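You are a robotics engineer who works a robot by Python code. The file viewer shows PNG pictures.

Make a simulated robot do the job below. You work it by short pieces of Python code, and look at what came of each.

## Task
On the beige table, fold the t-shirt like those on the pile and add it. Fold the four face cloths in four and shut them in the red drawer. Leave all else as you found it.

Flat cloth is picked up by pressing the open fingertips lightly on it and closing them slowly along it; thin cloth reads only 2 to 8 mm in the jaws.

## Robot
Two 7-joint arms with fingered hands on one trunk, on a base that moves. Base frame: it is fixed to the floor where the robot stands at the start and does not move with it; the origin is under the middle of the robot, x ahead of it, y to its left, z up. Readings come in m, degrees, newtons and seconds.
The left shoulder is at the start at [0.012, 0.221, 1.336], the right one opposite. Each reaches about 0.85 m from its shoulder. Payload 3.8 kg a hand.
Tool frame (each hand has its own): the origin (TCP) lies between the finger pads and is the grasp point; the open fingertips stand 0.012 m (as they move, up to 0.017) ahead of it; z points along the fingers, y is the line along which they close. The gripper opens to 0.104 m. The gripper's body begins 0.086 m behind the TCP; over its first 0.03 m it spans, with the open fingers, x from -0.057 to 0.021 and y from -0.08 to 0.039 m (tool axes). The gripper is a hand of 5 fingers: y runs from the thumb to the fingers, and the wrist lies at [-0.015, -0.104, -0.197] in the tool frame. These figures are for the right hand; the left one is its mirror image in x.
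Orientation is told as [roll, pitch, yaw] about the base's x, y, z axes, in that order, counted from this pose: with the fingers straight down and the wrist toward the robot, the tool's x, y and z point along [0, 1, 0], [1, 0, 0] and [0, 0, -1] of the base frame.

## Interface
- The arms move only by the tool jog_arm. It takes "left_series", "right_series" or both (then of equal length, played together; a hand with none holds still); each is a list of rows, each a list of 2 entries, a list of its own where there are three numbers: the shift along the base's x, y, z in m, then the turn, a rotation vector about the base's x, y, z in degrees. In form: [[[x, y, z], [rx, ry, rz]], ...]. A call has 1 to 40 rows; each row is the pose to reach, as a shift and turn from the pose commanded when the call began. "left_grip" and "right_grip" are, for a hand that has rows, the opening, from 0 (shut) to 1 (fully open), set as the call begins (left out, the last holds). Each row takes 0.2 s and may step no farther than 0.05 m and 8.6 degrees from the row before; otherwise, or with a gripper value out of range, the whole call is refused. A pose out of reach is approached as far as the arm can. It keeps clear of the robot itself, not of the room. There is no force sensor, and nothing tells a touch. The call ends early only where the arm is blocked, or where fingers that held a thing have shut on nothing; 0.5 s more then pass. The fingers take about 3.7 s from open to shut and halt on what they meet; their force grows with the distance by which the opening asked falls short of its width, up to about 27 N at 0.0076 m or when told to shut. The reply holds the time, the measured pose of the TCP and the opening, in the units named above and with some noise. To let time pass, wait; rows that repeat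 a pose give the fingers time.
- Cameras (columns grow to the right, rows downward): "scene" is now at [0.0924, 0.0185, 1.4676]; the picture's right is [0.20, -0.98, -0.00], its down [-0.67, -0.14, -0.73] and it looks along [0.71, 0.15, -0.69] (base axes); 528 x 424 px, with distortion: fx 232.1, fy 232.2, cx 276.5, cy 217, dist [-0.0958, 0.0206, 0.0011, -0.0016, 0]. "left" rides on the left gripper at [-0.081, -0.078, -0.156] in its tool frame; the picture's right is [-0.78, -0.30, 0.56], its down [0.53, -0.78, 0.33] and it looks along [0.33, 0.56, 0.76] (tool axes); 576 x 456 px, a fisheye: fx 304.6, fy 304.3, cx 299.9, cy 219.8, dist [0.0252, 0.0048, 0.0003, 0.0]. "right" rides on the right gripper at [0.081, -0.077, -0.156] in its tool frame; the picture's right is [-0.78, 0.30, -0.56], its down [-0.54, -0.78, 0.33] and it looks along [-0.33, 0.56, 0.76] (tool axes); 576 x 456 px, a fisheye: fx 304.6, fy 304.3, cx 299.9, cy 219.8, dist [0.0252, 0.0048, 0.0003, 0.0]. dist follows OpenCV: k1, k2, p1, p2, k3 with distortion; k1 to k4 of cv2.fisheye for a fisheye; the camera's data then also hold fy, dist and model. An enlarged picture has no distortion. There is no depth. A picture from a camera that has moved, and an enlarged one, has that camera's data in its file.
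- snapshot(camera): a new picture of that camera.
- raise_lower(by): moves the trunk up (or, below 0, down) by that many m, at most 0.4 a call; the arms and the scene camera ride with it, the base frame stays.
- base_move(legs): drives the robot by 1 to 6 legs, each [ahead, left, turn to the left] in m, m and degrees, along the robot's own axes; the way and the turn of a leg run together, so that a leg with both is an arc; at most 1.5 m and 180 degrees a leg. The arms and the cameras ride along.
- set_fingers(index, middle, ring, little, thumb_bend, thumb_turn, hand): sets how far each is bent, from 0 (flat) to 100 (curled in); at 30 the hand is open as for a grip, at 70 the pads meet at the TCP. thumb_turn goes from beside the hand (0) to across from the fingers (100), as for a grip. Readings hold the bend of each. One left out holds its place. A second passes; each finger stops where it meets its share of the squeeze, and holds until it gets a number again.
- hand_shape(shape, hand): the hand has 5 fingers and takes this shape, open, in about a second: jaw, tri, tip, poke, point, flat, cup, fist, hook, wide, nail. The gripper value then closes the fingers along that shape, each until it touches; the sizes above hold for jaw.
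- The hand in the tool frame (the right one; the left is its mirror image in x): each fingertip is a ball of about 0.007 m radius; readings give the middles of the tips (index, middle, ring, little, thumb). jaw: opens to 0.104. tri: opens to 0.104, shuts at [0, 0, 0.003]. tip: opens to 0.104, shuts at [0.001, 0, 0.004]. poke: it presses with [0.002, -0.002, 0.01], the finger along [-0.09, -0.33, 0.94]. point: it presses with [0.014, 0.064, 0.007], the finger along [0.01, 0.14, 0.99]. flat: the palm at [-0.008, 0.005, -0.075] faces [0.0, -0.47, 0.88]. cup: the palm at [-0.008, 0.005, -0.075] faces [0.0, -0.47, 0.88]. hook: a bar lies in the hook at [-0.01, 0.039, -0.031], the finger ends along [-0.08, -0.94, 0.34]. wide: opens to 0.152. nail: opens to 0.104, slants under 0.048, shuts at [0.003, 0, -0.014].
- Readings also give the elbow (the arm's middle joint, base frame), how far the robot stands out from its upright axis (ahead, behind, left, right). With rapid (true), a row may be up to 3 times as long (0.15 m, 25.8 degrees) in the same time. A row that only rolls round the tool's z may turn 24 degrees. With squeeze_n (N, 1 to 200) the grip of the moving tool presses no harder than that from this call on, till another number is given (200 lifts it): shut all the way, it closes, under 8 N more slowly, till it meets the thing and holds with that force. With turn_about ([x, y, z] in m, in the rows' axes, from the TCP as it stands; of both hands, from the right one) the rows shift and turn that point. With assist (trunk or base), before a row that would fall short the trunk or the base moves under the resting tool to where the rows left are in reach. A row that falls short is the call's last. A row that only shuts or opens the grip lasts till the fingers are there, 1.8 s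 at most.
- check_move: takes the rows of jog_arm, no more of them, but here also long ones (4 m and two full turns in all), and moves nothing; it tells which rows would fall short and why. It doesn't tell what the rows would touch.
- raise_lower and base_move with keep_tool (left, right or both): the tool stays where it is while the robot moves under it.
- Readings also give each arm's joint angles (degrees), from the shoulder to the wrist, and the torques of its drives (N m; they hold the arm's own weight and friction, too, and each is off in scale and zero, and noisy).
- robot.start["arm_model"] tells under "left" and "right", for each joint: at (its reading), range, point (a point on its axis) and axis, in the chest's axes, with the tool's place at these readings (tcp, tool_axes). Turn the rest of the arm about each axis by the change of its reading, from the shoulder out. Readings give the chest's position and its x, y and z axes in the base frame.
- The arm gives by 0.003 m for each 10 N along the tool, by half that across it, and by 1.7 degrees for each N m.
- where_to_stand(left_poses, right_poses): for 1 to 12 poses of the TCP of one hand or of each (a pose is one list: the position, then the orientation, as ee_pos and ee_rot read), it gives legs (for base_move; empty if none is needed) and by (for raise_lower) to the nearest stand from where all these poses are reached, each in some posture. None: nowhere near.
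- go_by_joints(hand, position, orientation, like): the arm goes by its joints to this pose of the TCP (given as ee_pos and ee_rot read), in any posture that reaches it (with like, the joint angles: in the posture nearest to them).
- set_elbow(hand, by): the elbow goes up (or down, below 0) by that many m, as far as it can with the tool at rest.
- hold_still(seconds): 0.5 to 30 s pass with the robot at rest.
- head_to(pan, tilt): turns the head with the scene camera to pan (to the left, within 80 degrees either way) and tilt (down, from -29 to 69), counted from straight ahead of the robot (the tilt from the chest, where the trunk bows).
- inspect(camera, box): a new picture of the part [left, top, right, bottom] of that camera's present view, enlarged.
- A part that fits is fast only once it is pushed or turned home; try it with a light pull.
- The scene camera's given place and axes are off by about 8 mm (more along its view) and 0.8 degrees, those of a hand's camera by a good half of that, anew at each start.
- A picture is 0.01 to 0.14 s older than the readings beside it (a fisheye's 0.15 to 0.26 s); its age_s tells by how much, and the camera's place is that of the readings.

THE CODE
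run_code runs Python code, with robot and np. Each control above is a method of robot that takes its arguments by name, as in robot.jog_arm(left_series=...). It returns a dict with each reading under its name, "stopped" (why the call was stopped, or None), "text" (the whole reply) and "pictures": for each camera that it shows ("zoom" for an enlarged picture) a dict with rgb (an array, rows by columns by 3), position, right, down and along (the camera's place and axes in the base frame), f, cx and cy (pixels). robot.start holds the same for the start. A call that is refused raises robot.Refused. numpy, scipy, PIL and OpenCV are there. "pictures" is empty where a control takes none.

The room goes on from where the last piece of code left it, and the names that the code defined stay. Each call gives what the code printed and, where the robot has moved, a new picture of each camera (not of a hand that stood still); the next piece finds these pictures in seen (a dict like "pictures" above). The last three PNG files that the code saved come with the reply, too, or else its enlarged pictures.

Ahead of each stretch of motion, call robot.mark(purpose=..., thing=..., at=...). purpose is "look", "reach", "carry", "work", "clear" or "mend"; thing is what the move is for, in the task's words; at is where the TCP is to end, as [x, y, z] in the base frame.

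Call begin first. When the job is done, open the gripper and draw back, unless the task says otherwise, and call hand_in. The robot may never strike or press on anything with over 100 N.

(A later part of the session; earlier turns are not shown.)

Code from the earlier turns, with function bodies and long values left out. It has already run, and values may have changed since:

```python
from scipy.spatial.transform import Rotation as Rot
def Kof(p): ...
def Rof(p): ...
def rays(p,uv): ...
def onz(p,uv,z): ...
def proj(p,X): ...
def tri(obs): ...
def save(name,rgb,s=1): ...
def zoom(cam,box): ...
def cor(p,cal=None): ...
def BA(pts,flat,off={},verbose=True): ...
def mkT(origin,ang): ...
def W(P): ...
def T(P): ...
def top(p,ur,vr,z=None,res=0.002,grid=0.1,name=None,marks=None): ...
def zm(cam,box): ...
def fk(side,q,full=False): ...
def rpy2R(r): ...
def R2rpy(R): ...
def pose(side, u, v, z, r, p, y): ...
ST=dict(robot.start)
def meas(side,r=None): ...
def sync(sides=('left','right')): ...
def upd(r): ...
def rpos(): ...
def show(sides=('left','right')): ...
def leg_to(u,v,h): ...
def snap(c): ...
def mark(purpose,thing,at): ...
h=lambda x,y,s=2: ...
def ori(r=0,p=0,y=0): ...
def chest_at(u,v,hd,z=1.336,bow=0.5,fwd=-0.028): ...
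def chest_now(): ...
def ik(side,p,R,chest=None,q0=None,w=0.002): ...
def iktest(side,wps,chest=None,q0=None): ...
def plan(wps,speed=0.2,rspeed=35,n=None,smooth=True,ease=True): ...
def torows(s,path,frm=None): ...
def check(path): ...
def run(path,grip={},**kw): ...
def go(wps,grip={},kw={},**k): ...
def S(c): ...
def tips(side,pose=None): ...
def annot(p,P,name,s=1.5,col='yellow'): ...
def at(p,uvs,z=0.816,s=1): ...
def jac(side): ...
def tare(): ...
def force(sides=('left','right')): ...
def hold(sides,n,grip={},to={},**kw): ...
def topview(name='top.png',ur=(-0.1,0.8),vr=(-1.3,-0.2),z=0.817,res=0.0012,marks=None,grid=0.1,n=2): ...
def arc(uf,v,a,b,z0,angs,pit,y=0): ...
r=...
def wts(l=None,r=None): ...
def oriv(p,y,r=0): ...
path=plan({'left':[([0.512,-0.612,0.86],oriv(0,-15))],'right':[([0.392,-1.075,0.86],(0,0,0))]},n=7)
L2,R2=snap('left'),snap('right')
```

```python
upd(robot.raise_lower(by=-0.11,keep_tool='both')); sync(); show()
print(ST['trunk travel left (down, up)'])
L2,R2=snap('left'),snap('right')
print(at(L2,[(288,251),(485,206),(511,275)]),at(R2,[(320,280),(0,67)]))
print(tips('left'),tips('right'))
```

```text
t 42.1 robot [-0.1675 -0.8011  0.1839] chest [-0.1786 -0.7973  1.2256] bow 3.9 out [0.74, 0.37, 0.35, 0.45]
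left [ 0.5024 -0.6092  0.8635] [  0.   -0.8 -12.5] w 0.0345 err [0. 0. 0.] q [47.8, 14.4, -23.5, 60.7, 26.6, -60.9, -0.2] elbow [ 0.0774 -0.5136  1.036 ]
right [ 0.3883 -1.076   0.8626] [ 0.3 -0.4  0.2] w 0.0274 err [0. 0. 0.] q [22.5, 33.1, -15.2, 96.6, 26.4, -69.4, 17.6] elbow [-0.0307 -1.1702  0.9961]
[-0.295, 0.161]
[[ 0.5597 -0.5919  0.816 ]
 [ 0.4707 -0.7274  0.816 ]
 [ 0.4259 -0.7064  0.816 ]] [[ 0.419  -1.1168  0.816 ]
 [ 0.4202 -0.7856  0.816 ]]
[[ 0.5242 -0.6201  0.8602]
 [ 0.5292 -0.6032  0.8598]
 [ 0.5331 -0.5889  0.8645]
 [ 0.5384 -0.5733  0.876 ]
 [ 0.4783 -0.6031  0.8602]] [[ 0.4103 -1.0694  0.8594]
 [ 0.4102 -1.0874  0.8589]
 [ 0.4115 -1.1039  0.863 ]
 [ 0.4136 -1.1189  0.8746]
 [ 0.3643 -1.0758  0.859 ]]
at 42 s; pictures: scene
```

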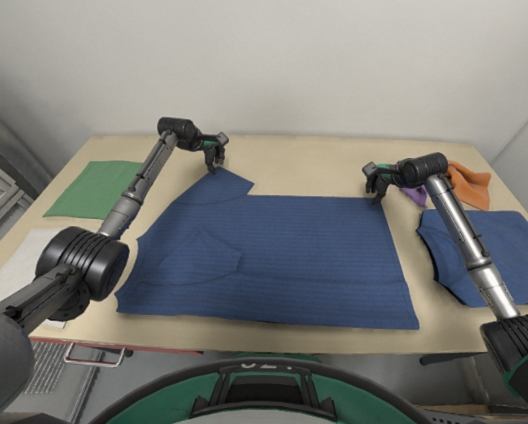

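```python
tare()
Rl=oriv(0,-24); dl=Rl[:,1]
pl=np.array([0.515,-0.613,0.8285]); pr=np.array([0.391,-1.080,0.8285])
mark('reach','t-shirt',pl)
go({'left':[(pl+[0,0,0.015],Rl),(pl,Rl)],'right':[(pr+[0,0,0.015],(0,0,0)),(pr,(0,0,0))]},speed=0.05)
force(); print(tips('left'),tips('right'))
for s in ('left','right'): save(s+'0.png',zm(s,[220,180,420,380])['rgb'])
path=plan({'left':[(pl-dl*0.016,Rl)],'right':[(pr-[0.013,0,0],(0,0,0))]},n=6,ease=False)
for s in path: path[s]+=[path[s][-1]]*2
run(path,grip={'left':0,'right':0})
show();force();print(ST['left_fingertips'],ST['right_fingertips'])
a=np.hstack([zm(s,[220,180,420,380])['rgb'] for s in ('left','right')]); save('both.png',a)
```

```text
left dtq [-0.88  0.13 -1.05 -0.71  0.04 -0.44  0.06] F [ 1.9 -0.   0.7] z 0.8302 cmd 0.8285
right dtq [-2.71 -0.42 -1.46 -1.91  0.18 -0.64 -0.04] F [ 0.6 -0.2  5. ] z 0.8311 cmd 0.8285
[[ 0.5336 -0.6283  0.8266]
 [ 0.5419 -0.6128  0.8263]
 [ 0.5487 -0.5996  0.831 ]
 [ 0.5572 -0.5856  0.8426]
 [ 0.4921 -0.6024  0.8272]] [[ 0.4125 -1.0736  0.8277]
 [ 0.4122 -1.0916  0.8273]
 [ 0.4135 -1.1079  0.8316]
 [ 0.4155 -1.1229  0.8432]
 [ 0.3676 -1.08    0.8282]]
t 45.7 robot [-0.1675 -0.801   0.1839] chest [-0.1802 -0.7968  1.2253] bow 3.8 out [0.72, 0.37, 0.35, 0.44]
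left [ 0.5002 -0.6066  0.8308] [  0.3  -0.3 -24.1] w 0.0 err [-0.2 -0.1  2.3] q [49.6, 13.8, -23.2, 51.2, 36.9, -56.4, -19.1] elbow [ 0.0837 -0.517   1.042 ]
right [ 0.378  -1.0786  0.8319] [-0.1 -0.1 -0.3] w 0.0 err [0.  1.4 3.4] q [19.2, 32.8, -15.5, 95.4, 24.7, -65.5, 18.1] elbow [-0.0434 -1.1696  0.9891]
left dtq [-2.81  0.66 -0.89 -1.78  0.08 -0.62 -0.05] F [ 1.7 -0.1  3.4] z 0.8308 cmd 0.8285
right dtq [-4.39  0.65 -1.2  -2.51 -0.11 -0.96 -0.06] F [1.6 1.5 6.2] z 0.8319 cmd 0.8285
[[-0.0062, 0.0052, 0.005], [0.0103, 0.003, 0.0037], [0.0271, -0.0003, -0.0001], [0.0431, 0.0021, -0.0124], [-0.0002, -0.0078, 0.0042]] [[0.0061, 0.0054, 0.0045], [-0.0133, 0.0045, 0.0038], [-0.0276, 0.0004, -0.0002], [-0.0432, 0.0013, -0.0117], [-0.001, -0.0082, 0.0036]]
at 46 s; pictures: scene, right, left, left0.png, right0.png, both.png
```

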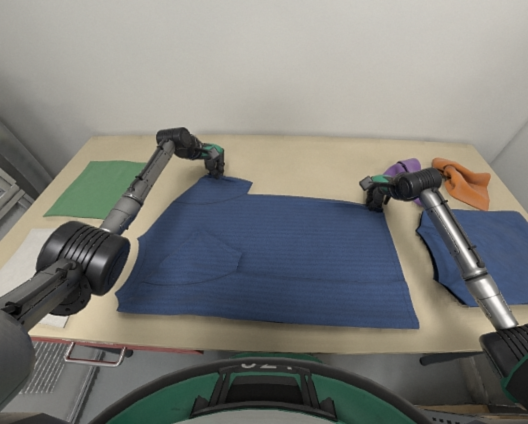

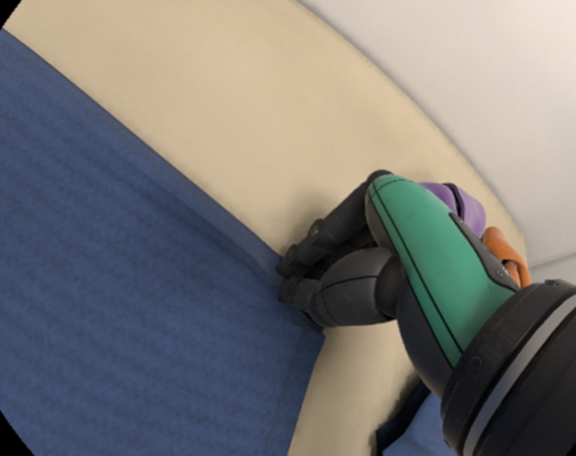

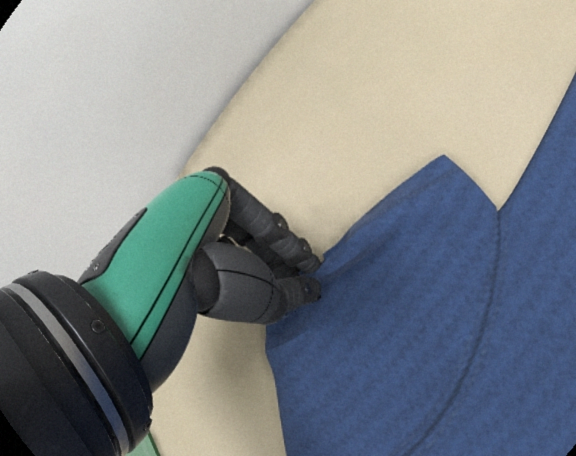

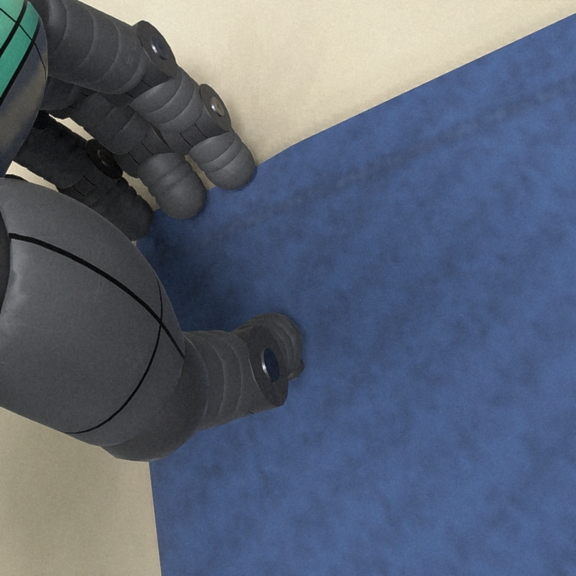

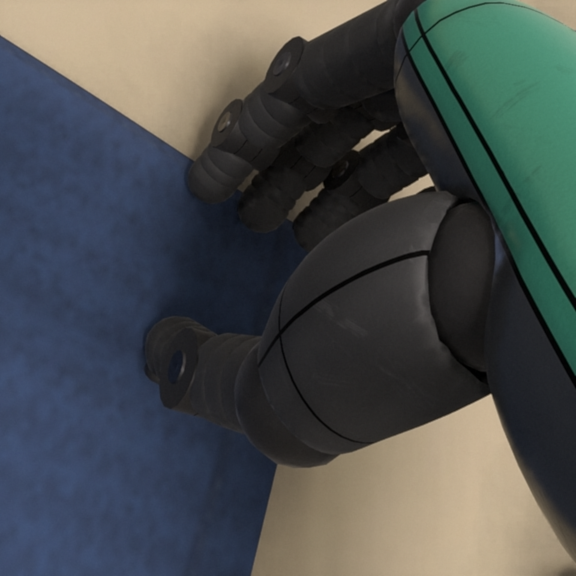

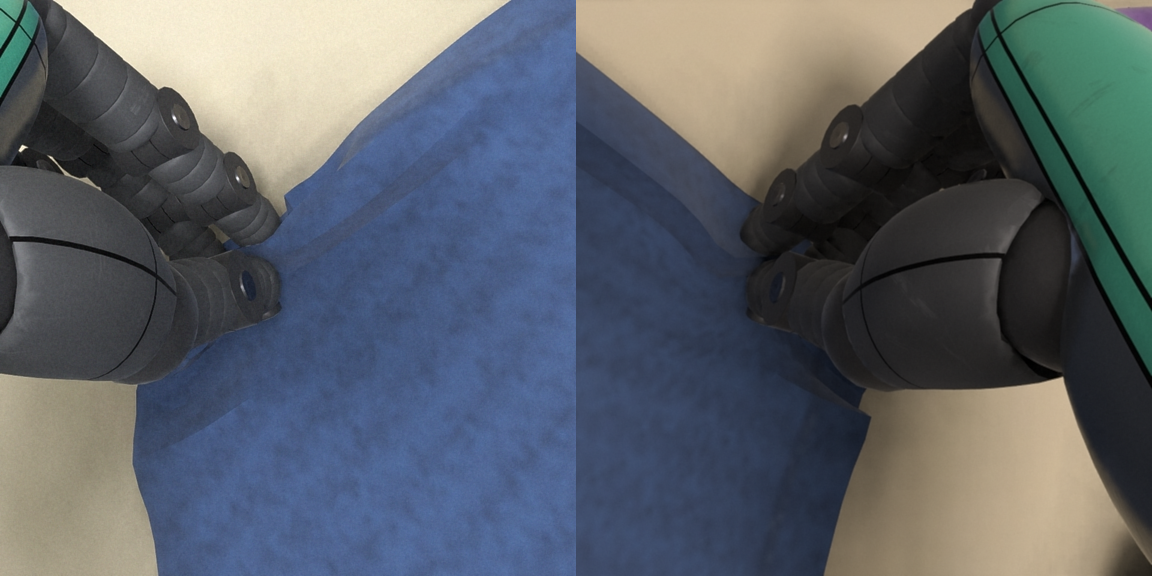

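```python
ul,ur_=0.316,0.311
def A(uf,v,a,b,z0,t): return [uf+a*np.cos(np.radians(t)),v,z0+b*np.sin(np.radians(t))]
ang=[15,35,60,90,120,148]; pl_=[-3,-10,-18,-28,-36,-42]; pr_=[-3,-10,-18,-28,-36,-42]
wl=[(A(ul,-0.607,0.18,0.14,0.83,t),oriv(p,y)) for t,p,y in zip(ang,pl_,[-22,-18,-14,-8,-4,0])]+[([ul-0.168,-0.607,0.858],oriv(-45,0))]
wr=[(A(ur_,-1.08,0.065,0.05,0.833,t),oriv(p,0)) for t,p in zip(ang,pr_)]+[([ur_-0.058,-1.08,0.853],oriv(-45,0))]
check(plan({'left':wl,'right':wr},speed=0.14))
mark('work','t-shirt',wl[-1][0])
go({'left':wl[:2],'right':wr[:2]},speed=0.12); show()
```

```text
left hand would fall short: row 13, 14, 15, 16 (row 13: joint 4 at its end (1 is at the shoulder); short by 0.028 m and 3.0 degrees; another posture of the arm reaches the last pose; with assist the robot looks for a place from which the rows are in reach)
left fingertips at the last pose, as now bent (base frame): [[1.027, 0.049, 0.857], [1.019, 0.064, 0.857], [1.009, 0.078, 0.857], [0.997, 0.091, 0.867], [1.015, 0.052, 0.849]]
right fingertips at the last pose, as now bent (base frame): [[1.283, -0.346, 0.852], [1.288, -0.366, 0.852], [1.288, -0.382, 0.852], [1.286, -0.398, 0.861], [1.276, -0.357, 0.843]]
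t 47.2 robot [-0.1675 -0.8011  0.1839] chest [-0.1788 -0.7974  1.2254] bow 3.9 out [0.68, 0.37, 0.39, 0.46]
left [ 0.4629 -0.6065  0.9098] [  3.3  -9.3 -18. ] w 0.0 err [-0.5  0.5 -0.5] q [35.7, 21.5, -20.1, 86.1, 27.2, -63.1, -0.8] elbow [ 0.0288 -0.4777  1.0031]
right [ 0.3636 -1.0796  0.8606] [-0.4 -9.8 -0.2] w 0.0 err [-0.6  0.4 -1.1] q [9.3, 35.5, -10.6, 107.4, 20.2, -59.3, 22.2] elbow [-0.0856 -1.1832  0.9859]
at 47 s; pictures: scene, right, left
```

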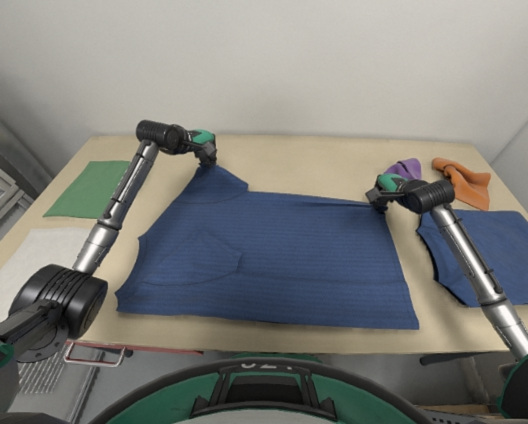

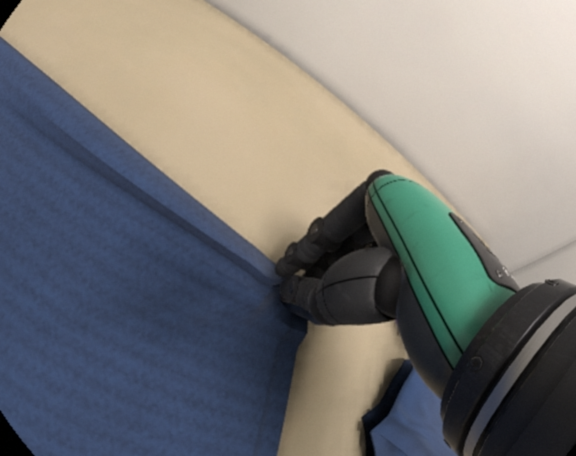

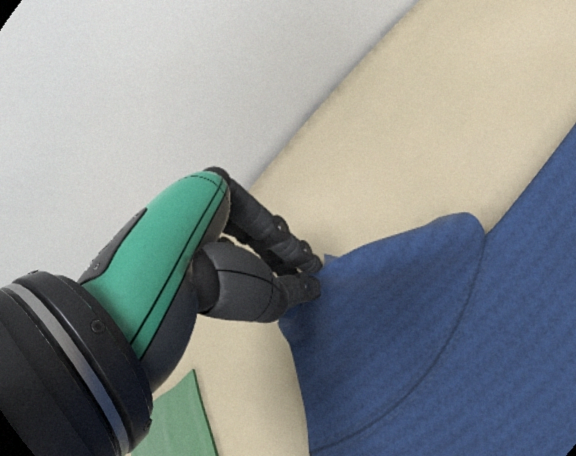

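```python
upd(robot.raise_lower(by=0.10,keep_tool='both')); sync()
path=plan({'left':wl[2:],'right':wr[2:]},speed=0.14); r=check(path)
if 'every row' in r['text']:
    run(path); show()
    save('a.png',zm('scene',[110,190,300,350])['rgb'],1.8)
    save('b.png',zm('scene',[270,200,440,350])['rgb'],1.8)
    topview(ur=(-0.05,0.45),vr=(-1.2,-0.35),z=0.82,res=0.0008,grid=0.05);
```

```text
every row is in reach
left fingertips at the last pose, as now bent (base frame): [[1.028, 0.049, 0.859], [1.02, 0.064, 0.858], [1.01, 0.079, 0.859], [0.998, 0.091, 0.869], [1.016, 0.052, 0.851]]
right fingertips at the last pose, as now bent (base frame): [[1.283, -0.346, 0.854], [1.288, -0.366, 0.854], [1.287, -0.382, 0.853], [1.286, -0.398, 0.863], [1.277, -0.358, 0.846]]
t 53.2 robot [-0.1674 -0.801   0.1839] chest [-0.1953 -0.7975  1.3248] bow 0.6 out [0.44, 0.37, 0.34, 0.35]
left [ 0.148  -0.6073  0.8589] [  0.2 -44.8  -0.4] w 0.0 err [ 0.  -0.3  0.9] q [-45.0, -3.0, -0.7, 108.9, -5.6, 18.7, 2.3] elbow [-0.3442 -0.5931  1.1001]
right [ 0.2522 -1.0805  0.8532] [  0.1 -44.7   0.3] w 0.0 err [-0.8 -0.5  0.2] q [-26.6, 9.3, 5.5, 97.2, -11.1, 11.7, 21.6] elbow [-0.2599 -1.0687  1.0549]
at 54 s; pictures: scene, right, left, a.png, b.png, top.png
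```

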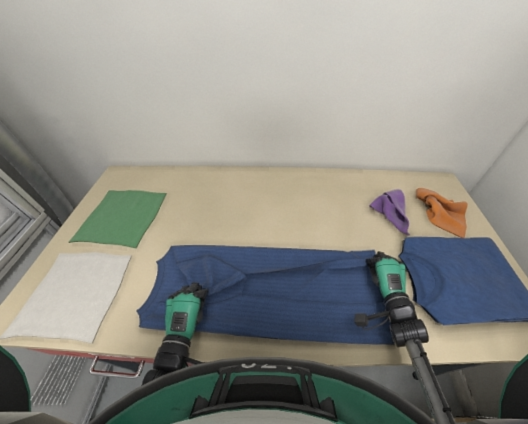

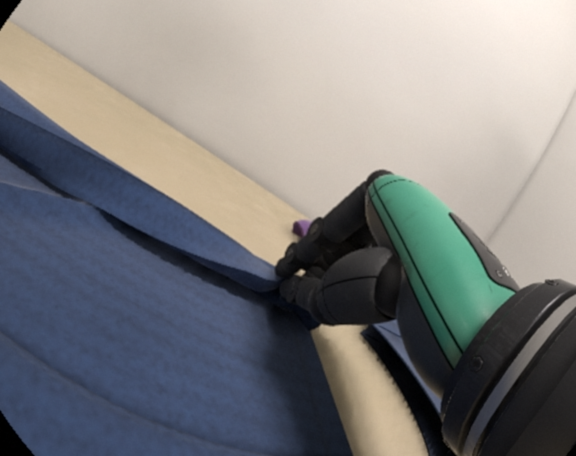

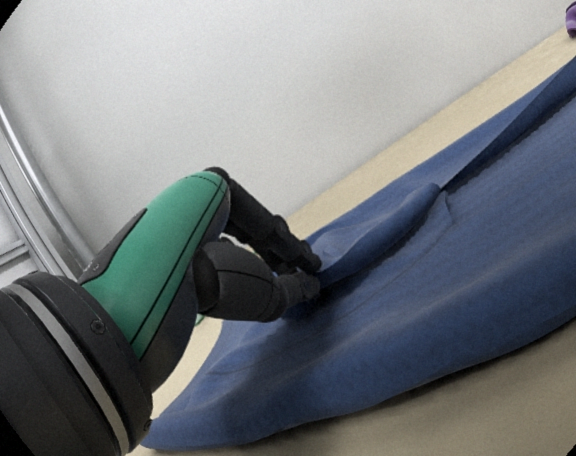

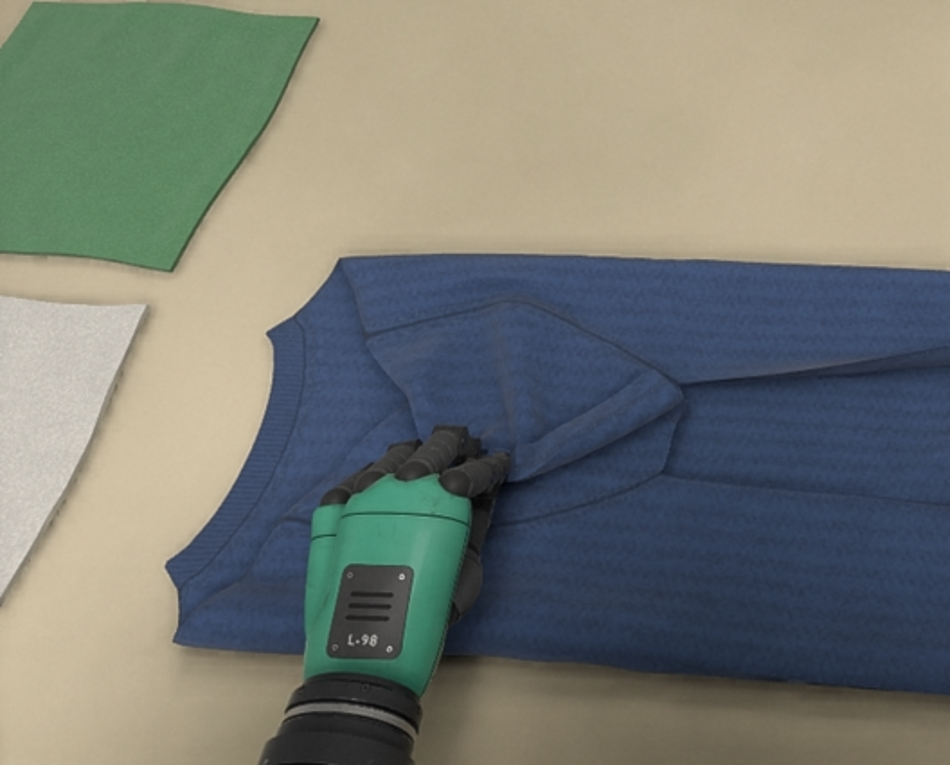

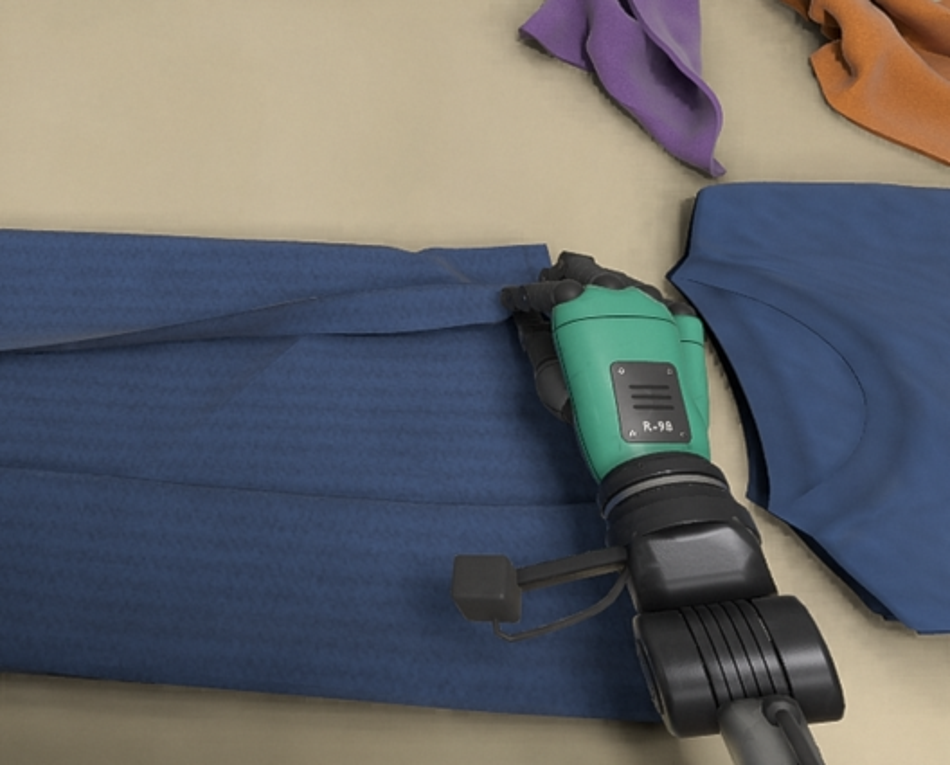

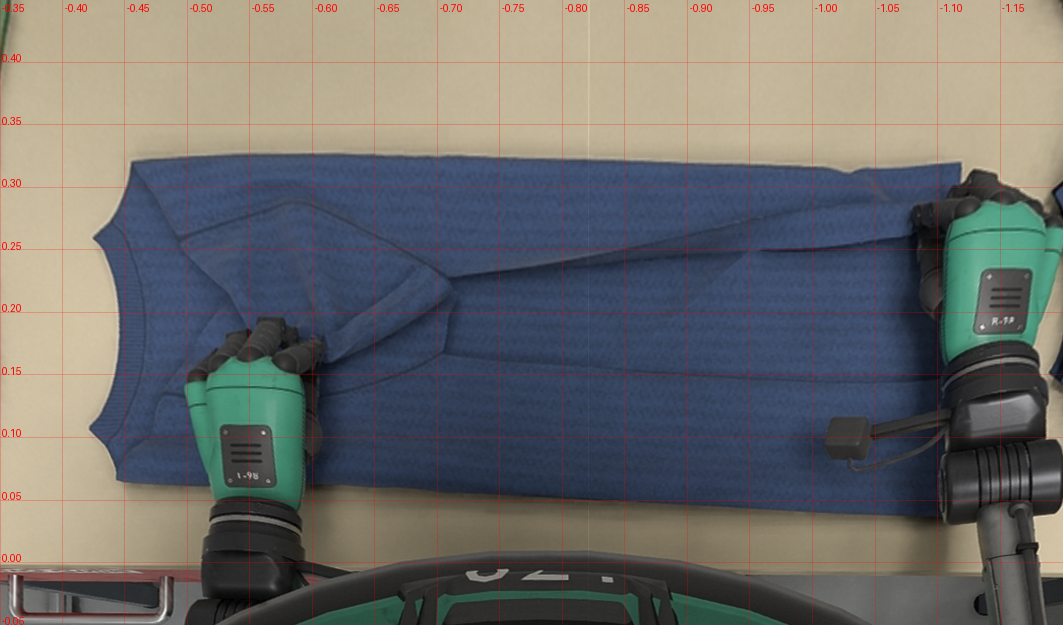

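```python
mark('clear','t-shirt',[0.09,-0.607,0.90])
go({'left':[([0.140,-0.607,0.858],oriv(-45,0))],'right':[([0.236,-1.08,0.851],oriv(-45,0))]},n=2,ease=False)
go({'left':[([0.135,-0.607,0.862],oriv(-42,0)),([0.11,-0.607,0.872],oriv(-35,0))],'right':[([0.231,-1.08,0.855],oriv(-42,0)),([0.20,-1.08,0.866],oriv(-35,0))]},n=7,grip={'left':0.2,'right':0.2})
show()
save('a.png',zm('scene',[110,190,300,350])['rgb'],1.8)
save('b.png',zm('scene',[270,200,440,350])['rgb'],1.8)
```

```text
t 56.6 robot [-0.1675 -0.8011  0.1839] chest [-0.1955 -0.7974  1.325 ] bow 0.6 out [0.4, 0.37, 0.34, 0.35]
left [ 0.1104 -0.607   0.8728] [  0.1 -35.   -0.4] w 0.0214 err [0.4 0.  0.8] q [-54.1, -1.8, -1.8, 121.3, -1.6, 5.5, -1.3] elbow [-0.3772 -0.5874  1.1318]
right [ 0.1997 -1.08    0.8665] [  0.  -34.8   0.2] w 0.0212 err [-0.3 -0.   0.5] q [-37.8, 14.6, 5.0, 112.2, -8.9, -2.6, 24.3] elbow [-0.3068 -1.0951  1.0861]
at 57 s; pictures: scene, right, left, a.png, b.png
```

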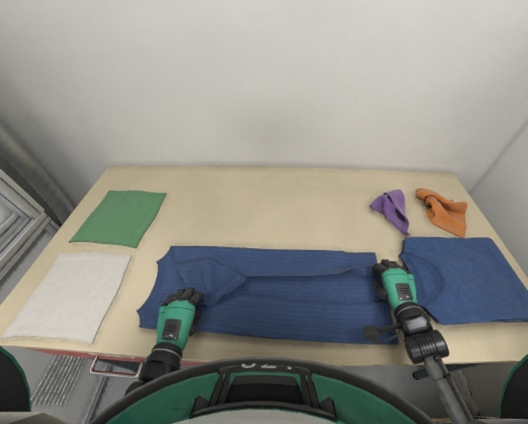

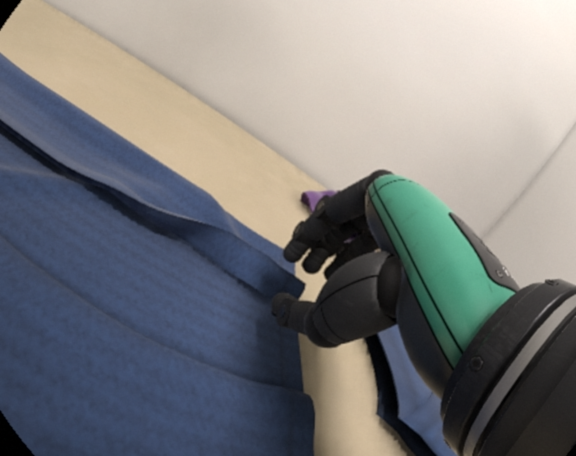

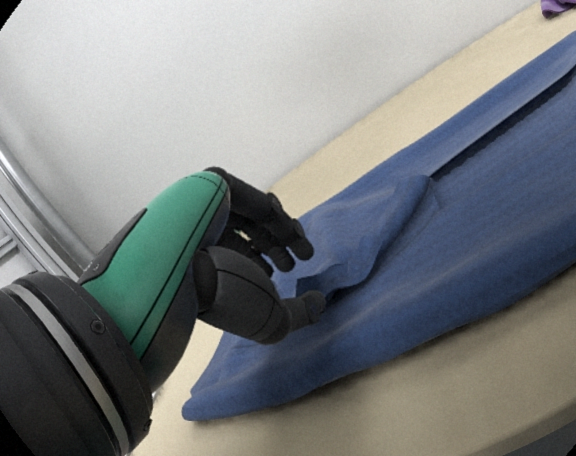

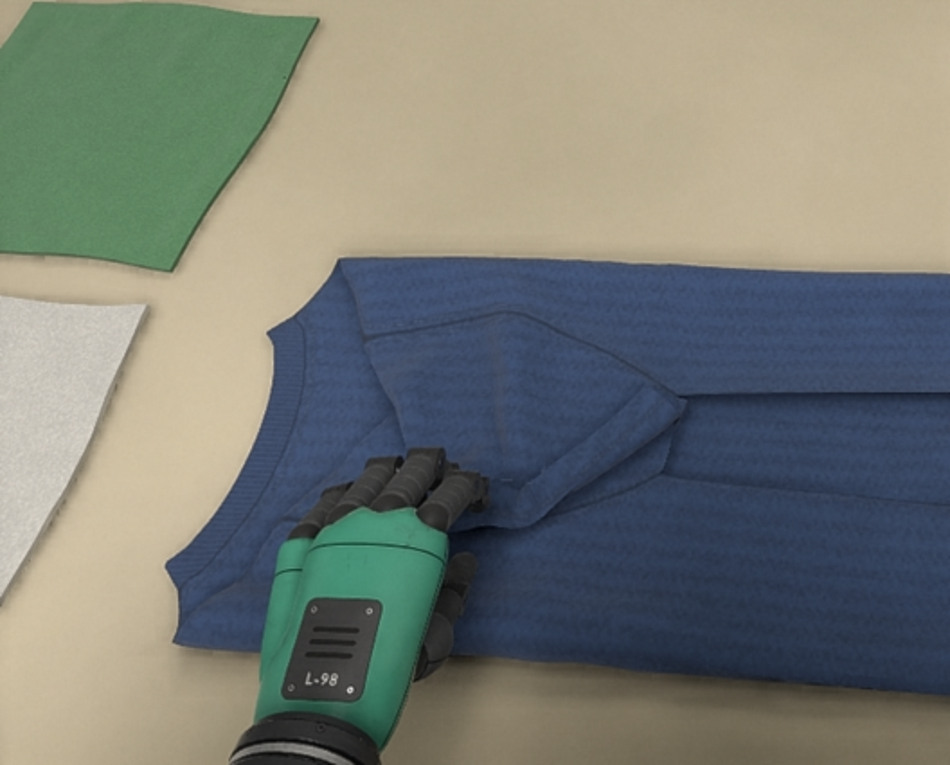

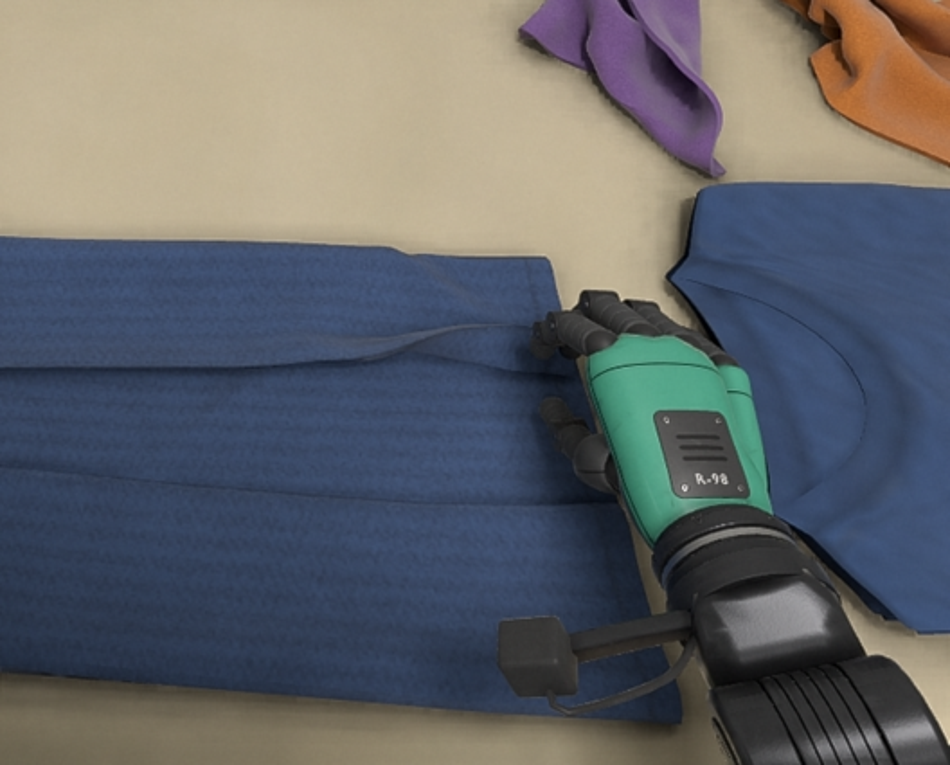

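```python
mark('work','t-shirt',[0.21,-0.625,0.86])
path=plan({'left':[([0.16,-0.612,0.89],oriv(-20,0)),([0.215,-0.625,0.862],oriv(0,-15))],'right':[([0.24,-1.07,0.89],oriv(-20,0)),([0.283,-1.06,0.862],oriv(0,0))]},speed=0.15,rspeed=40)
check(path); run(path,grip={'left':0.04,'right':0.04}); show()
save('a.png',zm('left',[100,130,500,456])['rgb'],1.3)
save('b.png',zm('right',[80,130,480,456])['rgb'],1.3)
topview(ur=(-0.05,0.45),vr=(-1.2,-0.35),z=0.825,res=0.0008,grid=0.05,marks=list(tips('left'))+list(tips('right')));
```

```text
every row is in reach
left fingertips at the last pose, as now bent (base frame): [[1.105, 0.055, 0.859], [1.104, 0.072, 0.859], [1.103, 0.089, 0.863], [1.104, 0.103, 0.875], [1.069, 0.058, 0.86]]
right fingertips at the last pose, as now bent (base frame): [[1.314, -0.315, 0.859], [1.32, -0.33, 0.859], [1.326, -0.345, 0.863], [1.332, -0.359, 0.875], [1.282, -0.333, 0.86]]
t 58.4 robot [-0.1675 -0.8011  0.1839] chest [-0.1957 -0.7971  1.3254] bow 0.6 out [0.5, 0.37, 0.37, 0.44]
left [ 0.2151 -0.6252  0.8629] [ -0.2   0.2 -15.1] w 0.0021 err [ 0.1 -0.2  0.9] q [-13.6, 17.2, -10.8, 115.5, 12.8, -60.7, 1.8] elbow [-0.1979 -0.4952  1.046 ]
right [ 0.2822 -1.0595  0.8626] [-0.1  0.3 -0. ] w 0.0053 err [-0.8  0.5  0.6] q [-1.9, 32.5, -13.9, 104.0, 17.1, -57.7, 23.0] elbow [-0.1358 -1.1692  1.0739]
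at 58 s; pictures: scene, right, left, a.png, b.png, top.png
```

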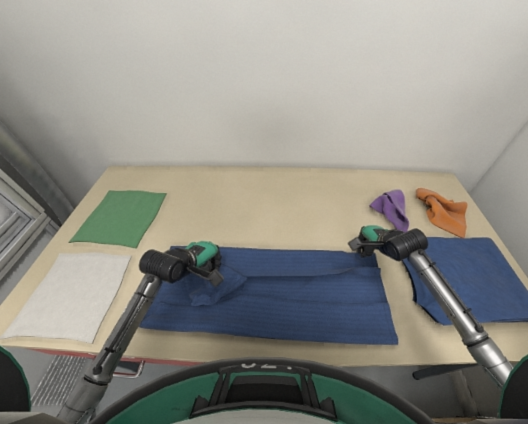

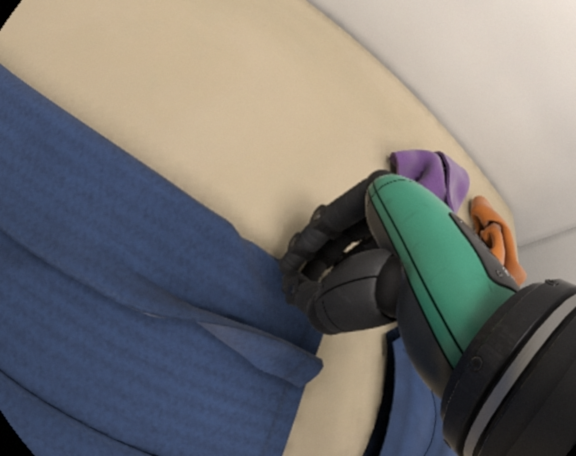

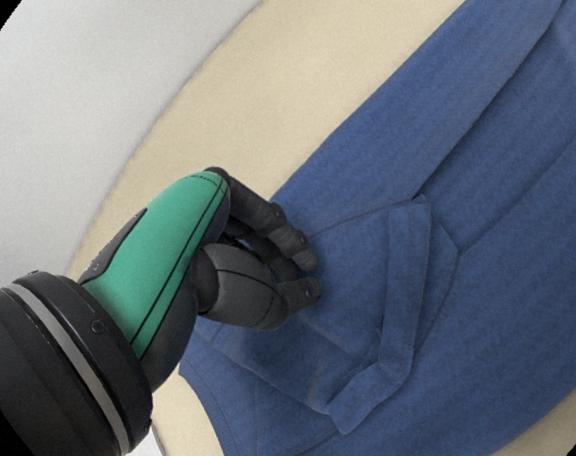

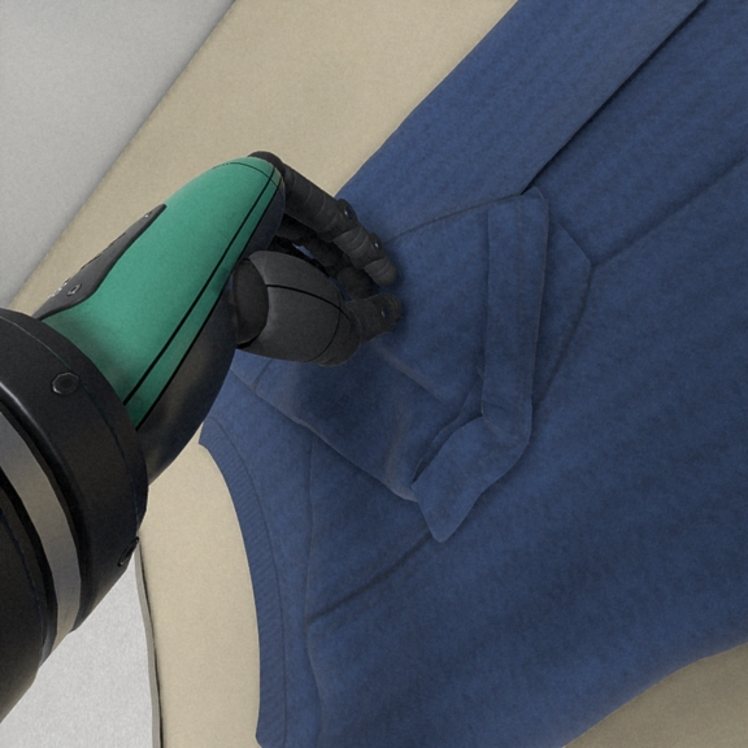

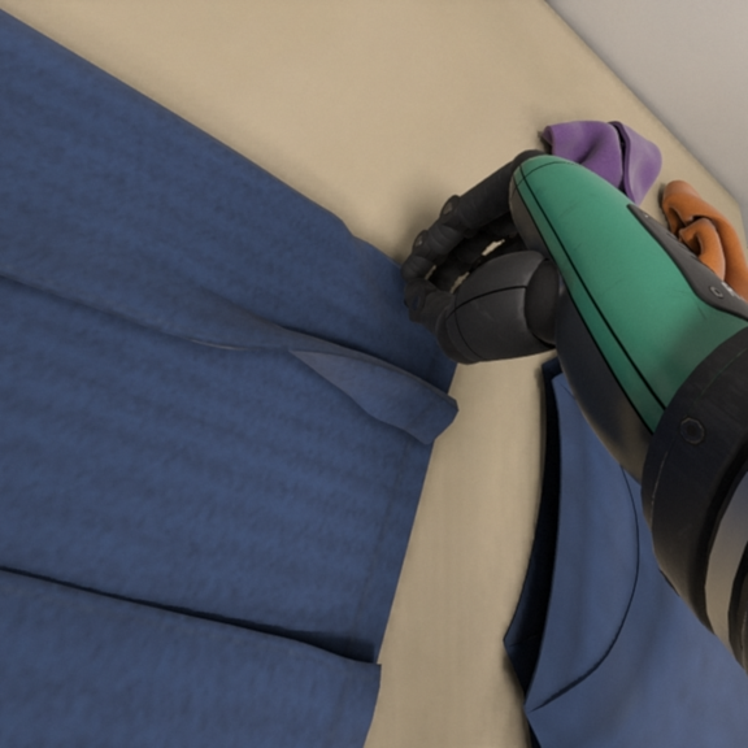

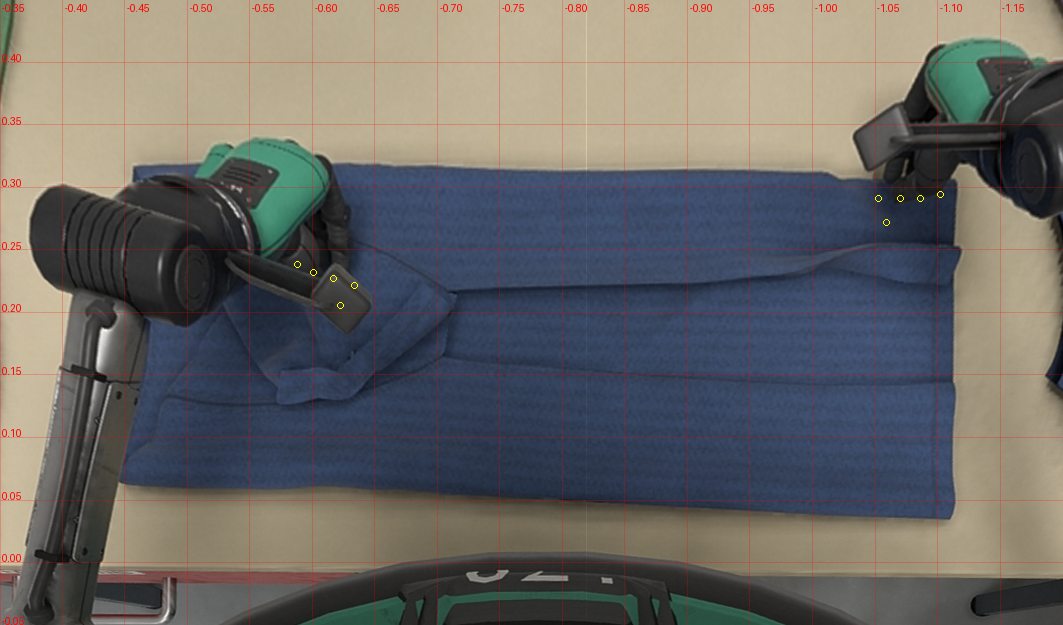

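```python
mark('work','t-shirt',[0.09,-0.61,0.88])
path=plan({'left':[([0.2,-0.62,0.848],oriv(0,-15)),([0.10,-0.612,0.848],oriv(0,-10)),([0.085,-0.612,0.885],oriv(0,-10))],
           'right':[([0.275,-1.075,0.843],oriv(0,0)),([0.2,-1.088,0.843],oriv(0,0)),([0.185,-1.088,0.885],oriv(0,0))]},speed=0.08)
r=check(path)
if 'every row' in r['text']: run(path); show()
topview(ur=(-0.05,0.45),vr=(-1.2,-0.35),z=0.825,res=0.0008,grid=0.05);
```

```text
every row is in reach
left fingertips at the last pose, as now bent (base frame): [[0.971, 0.023, 0.882], [0.968, 0.039, 0.882], [0.966, 0.056, 0.886], [0.966, 0.07, 0.898], [0.951, 0.025, 0.883]]
right fingertips at the last pose, as now bent (base frame): [[1.224, -0.377, 0.882], [1.229, -0.393, 0.883], [1.236, -0.408, 0.886], [1.243, -0.422, 0.898], [1.209, -0.389, 0.883]]
t 61.2 robot [-0.1675 -0.8011  0.1839] chest [-0.1954 -0.7974  1.3254] bow 0.6 out [0.4, 0.37, 0.37, 0.49]
left [ 0.0854 -0.6124  0.8857] [ -0.2  -0.  -10.2] w 0.0021 err [ 0.4 -0.4  0.7] q [-43.9, 17.6, -5.2, 137.8, 4.5, -54.4, 7.3] elbow [-0.3316 -0.4912  1.1049]
right [ 0.1845 -1.0877  0.8858] [0.  0.1 0.1] w 0.0048 err [-0.5  0.3  0.8] q [-26.9, 40.4, -0.7, 123.4, 19.0, -55.0, 26.7] elbow [-0.2299 -1.2083  1.114 ]
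at 61 s; pictures: scene, right, left, top.png
```

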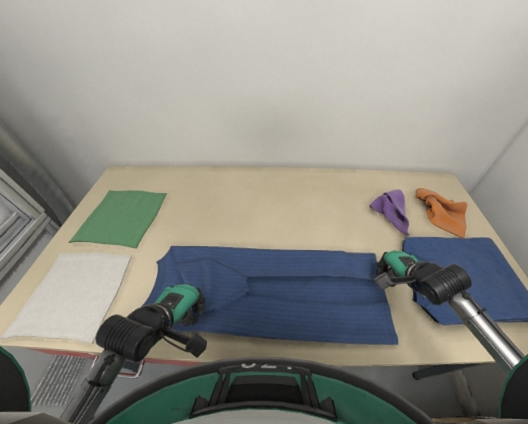

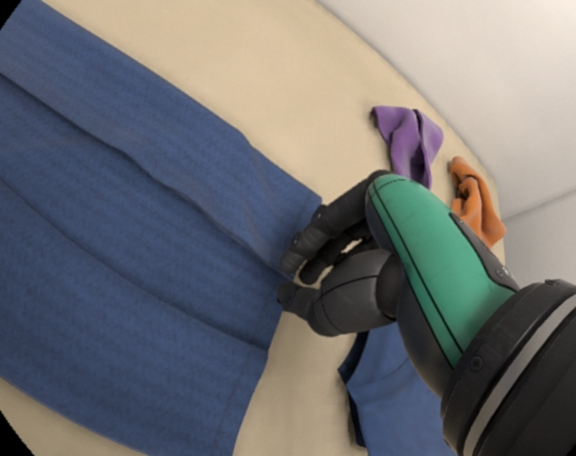

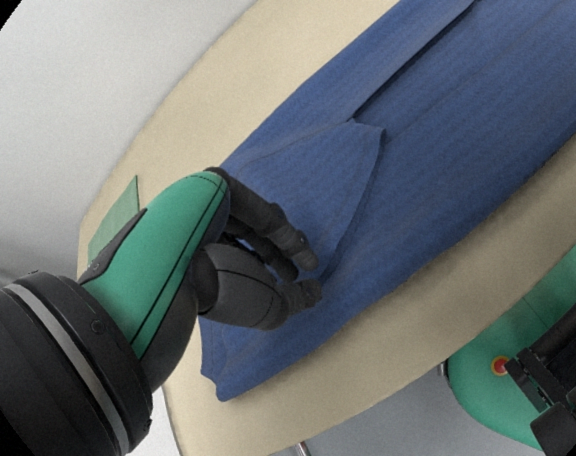

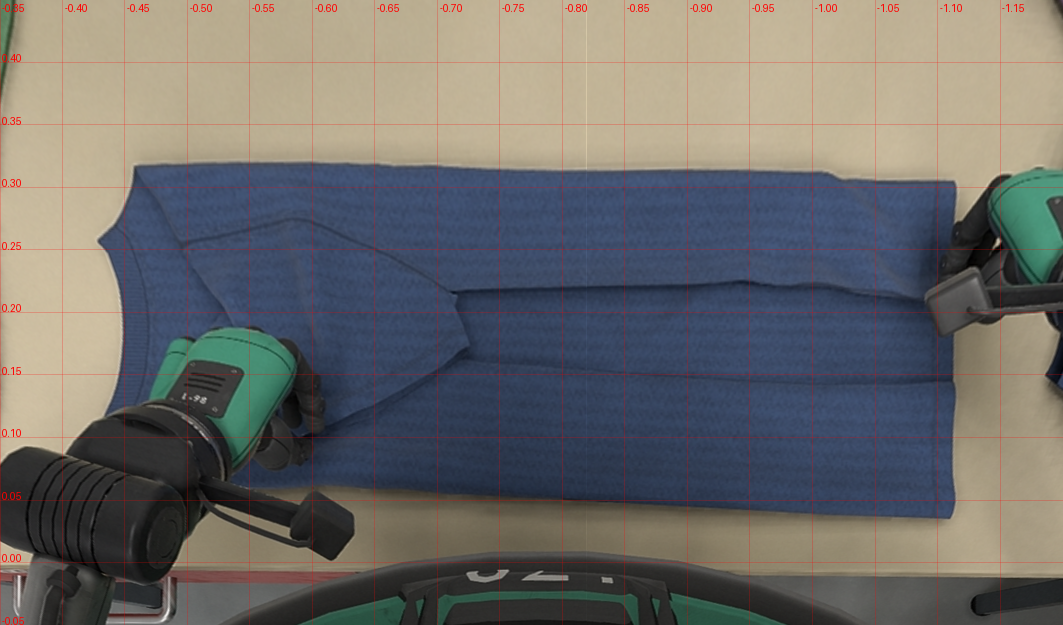

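```python
def trunk(z):
    d=1.336-z; return 0.5+31*d if d>0.01 else 0.5, -0.028+0.155*max(d,0)
def ch(u,v,hd,z=1.326):
    b,f=trunk(z); return chest_at(u,v,hd,z,b,f)
def oriu(r,y,p=0): return Rot.from_euler('x',r,degrees=True).as_matrix()@ori(0,p,y)
def ikt(side,wps,chest,q0=None):
    for p,R in wps:
        R=R if np.shape(R)==(3,3) else ori(*R)
        q0,ep,er,P=ik(side,p,R,chest,q0)
        print(' ',side[0],np.round(p,3),'err %.0fmm %.0fdeg'%(ep,er),np.round(q0).astype(int),'elb',np.round(P[3],2),'wr',np.round(P[5],2))
    return q0
for (u,v,hd,z,sh) in ((-0.27,-0.87,-22,1.326,0.30),(-0.27,-0.87,-22,1.26,0.30)):
    print(u,v,hd,z)
    ql=ikt('left',[([0.28,-1.09,0.835],oriu(0,-45)),([0.28,-1.04,0.95],oriu(-10,-45)),([0.283,-0.93,1.05],oriu(-20,-45))],ch(u,v,hd,z))
    qr=ikt('right',[([0.06,-1.09,0.835],oriu(0,35)),([0.06,-1.04,0.95],oriu(-5,35)),([0.065,-0.93,1.05],oriu(-5,35))],ch(u,v,hd,z),[0,20,-10,100,15,-55,15])
    ikt('left',[([0.29,-0.55,0.98],oriu(-25,-45)),([0.29,-0.49,0.87],oriu(-35,-45))],ch(u,v+sh,hd,z),ql)
    ikt('right',[([0.075,-0.55,0.98],oriu(-15,35)),([0.08,-0.49,0.87],oriu(-30,35))],ch(u,v+sh,hd,z),qr)
```

```text
-0.27 -0.87 -22 1.326
  l [ 0.28  -1.09   0.835] err 0mm 0deg [ 35 -11 -16  46   4 -45  -6] elb [-0.03 -0.8   1.11] wr [ 0.22 -1.01  1.03]
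  l [ 0.28 -1.04  0.95] err 0mm 0deg [ 24  -3 -11  83  16 -64 -10] elb [-0.05 -0.74  1.07] wr [ 0.22 -0.92  1.13]
  l [ 0.283 -0.93   1.05 ] err 0mm 0deg [ 18   5   4 104  35 -78 -15] elb [-0.06 -0.69  1.06] wr [ 0.22 -0.78  1.21]
  r [ 0.06  -1.09   0.835] err 0mm 0deg [  5  26 -30 100  42 -57 -31] elb [-0.34 -1.2   1.06] wr [-0.02 -1.16  1.03]
  r [ 0.06 -1.04  0.95] err 0mm 0deg [  9  22 -33 119  30 -78 -16] elb [-0.32 -1.19  1.06] wr [-0.02 -1.09  1.15]
  r [ 0.065 -0.93   1.05 ] err 0mm 0deg [ 20   5 -45 123  20 -97  -2] elb [-0.23 -1.13  1.06] wr [-0.01 -0.98  1.25]
  l [ 0.29 -0.55  0.98] err 0mm 0deg [  9   7  16  99  50 -72 -31] elb [-0.09 -0.35  1.04] wr [ 0.23 -0.39  1.12]
  l [ 0.29 -0.49  0.87] err 0mm 0deg [  9   7  28  74  68 -69 -60] elb [-0.09 -0.35  1.04] wr [ 0.23 -0.31  0.98]
  r [ 0.075 -0.55   0.98 ] err 0mm 0deg [ 22  -3 -61 106   3 -91   4] elb [-0.21 -0.78  1.06] wr [-0.   -0.57  1.19]
  r [ 0.08 -0.49  0.87] err 0mm 0deg [ 23 -17 -75  73 -10 -82  12] elb [-0.2  -0.72  1.08] wr [ 0.   -0.45  1.08]
-0.27 -0.87 -22 1.26
  l [ 0.28  -1.09   0.835] err 0mm 0deg [ 33  -9 -17  65   3 -60  -4] elb [-0.03 -0.79  1.02] wr [ 0.22 -1.01  1.03]
  l [ 0.28 -1.04  0.95] err 0mm 0deg [ 28  -4 -10  92  14 -75  -8] elb [-0.04 -0.75  1.01] wr [ 0.22 -0.92  1.13]
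  l [ 0.283 -0.93   1.05 ] err 0mm 0deg [ 26   2   6 110  32 -89 -11] elb [-0.03 -0.71  1.  ] wr [ 0.22 -0.78  1.21]
  r [ 0.06  -1.09   0.835] err 0mm 0deg [  6  28 -27 112  42 -67 -25] elb [-0.34 -1.22  1.  ] wr [-0.02 -1.16  1.03]
  r [ 0.06 -1.04  0.95] err 0mm 0deg [ 17  23 -32 127  34 -88 -10] elb [-0.28 -1.21  1.  ] wr [-0.02 -1.09  1.15]
  r [ 0.065 -0.93   1.05 ] err 0mm 0deg [  32    3  -44  126   26 -108    5] elb [-0.18 -1.14  1.01] wr [-0.01 -0.98  1.25]
  l [ 0.29 -0.55  0.98] err 0mm 0deg [ 15   4  19 108  45 -84 -26] elb [-0.07 -0.38  0.98] wr [ 0.23 -0.39  1.12]
  l [ 0.29 -0.49  0.87] err 0mm 0deg [ 10   3  33  89  62 -78 -50] elb [-0.1  -0.37  0.97] wr [ 0.23 -0.31  0.98]
  r [ 0.075 -0.55   0.98 ] err 0mm 0deg [  34   -5  -63  111   11 -102   10] elb [-0.16 -0.8   1.02] wr [-0.   -0.57  1.19]
  r [ 0.08 -0.49  0.87] err 0mm 0deg [ 34 -16 -79  83  -1 -94  16] elb [-0.16 -0.74  1.03] wr [ 0.   -0.45  1.08]
at 61 s; pictures: none, as the robot has not moved
```

```python
def Rz(a): return Rot.from_euler('z',a,degrees=True).as_matrix()
def pre(p,R,stand):
    """pose now that becomes (p,R) once the base is at stand"""
    r=rpos(); D=Rz(r[2]-stand[2]); R=R if np.shape(R)==(3,3) else ori(*R)
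    return D@(np.array(p,float)-[stand[0],stand[1],0])+[r[0],r[1],0], D@R
stand=(-0.27,-0.87,-28)
gl=([0.278,-1.088,0.885],oriu(0,-50)); gr=([0.06,-1.085,0.885],oriu(0,35))
a,b=pre(*gl,stand),pre(*gr,stand); print(a[0],R2rpy(a[1]),b[0],R2rpy(b[1]))
path=plan({'left':[a],'right':[b]},speed=0.2,rspeed=38); r=check(path)
mark('reach','t-shirt',gl[0])
if 'every row' in r['text']:
    run(path,grip={'left':0.36,'right':0.36}); show()
```

```text
[ 0.4185 -0.7344  0.885 ] [  0.       0.     -21.8161] [ 0.225  -0.8347  0.885 ] [ 0.      0.     63.1839]
every row is in reach
left fingertips at the last pose, as now bent (base frame): [[1.325, 0.02, 0.882], [1.326, 0.037, 0.882], [1.327, 0.054, 0.886], [1.33, 0.068, 0.898], [1.307, 0.026, 0.883]]
right fingertips at the last pose, as now bent (base frame): [[1.163, -0.125, 0.882], [1.18, -0.127, 0.883], [1.196, -0.128, 0.886], [1.212, -0.128, 0.898], [1.167, -0.145, 0.883]]
t 63.7 robot [-0.1675 -0.8011  0.1839] chest [-0.1949 -0.7975  1.3249] bow 0.7 out [0.66, 0.37, 0.34, 0.43]
left [ 0.4192 -0.7351  0.8866] [ -0.1   0.4 -22.1] w 0.0347 err [ 0.6 -0.7  1.6] q [37.3, 11.3, -39.2, 66.3, 25.0, -54.6, 8.4] elbow [ 0.0351 -0.5363  1.1052]
right [ 0.2245 -0.8342  0.8854] [ 0.2  0.3 63.4] w 0.038 err [-0.5  0.6  0.4] q [17.1, 30.2, -42.0, 103.7, 47.1, -60.8, -23.0] elbow [-0.0578 -1.1475  1.0792]
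at 64 s; pictures: scene, right, left
```

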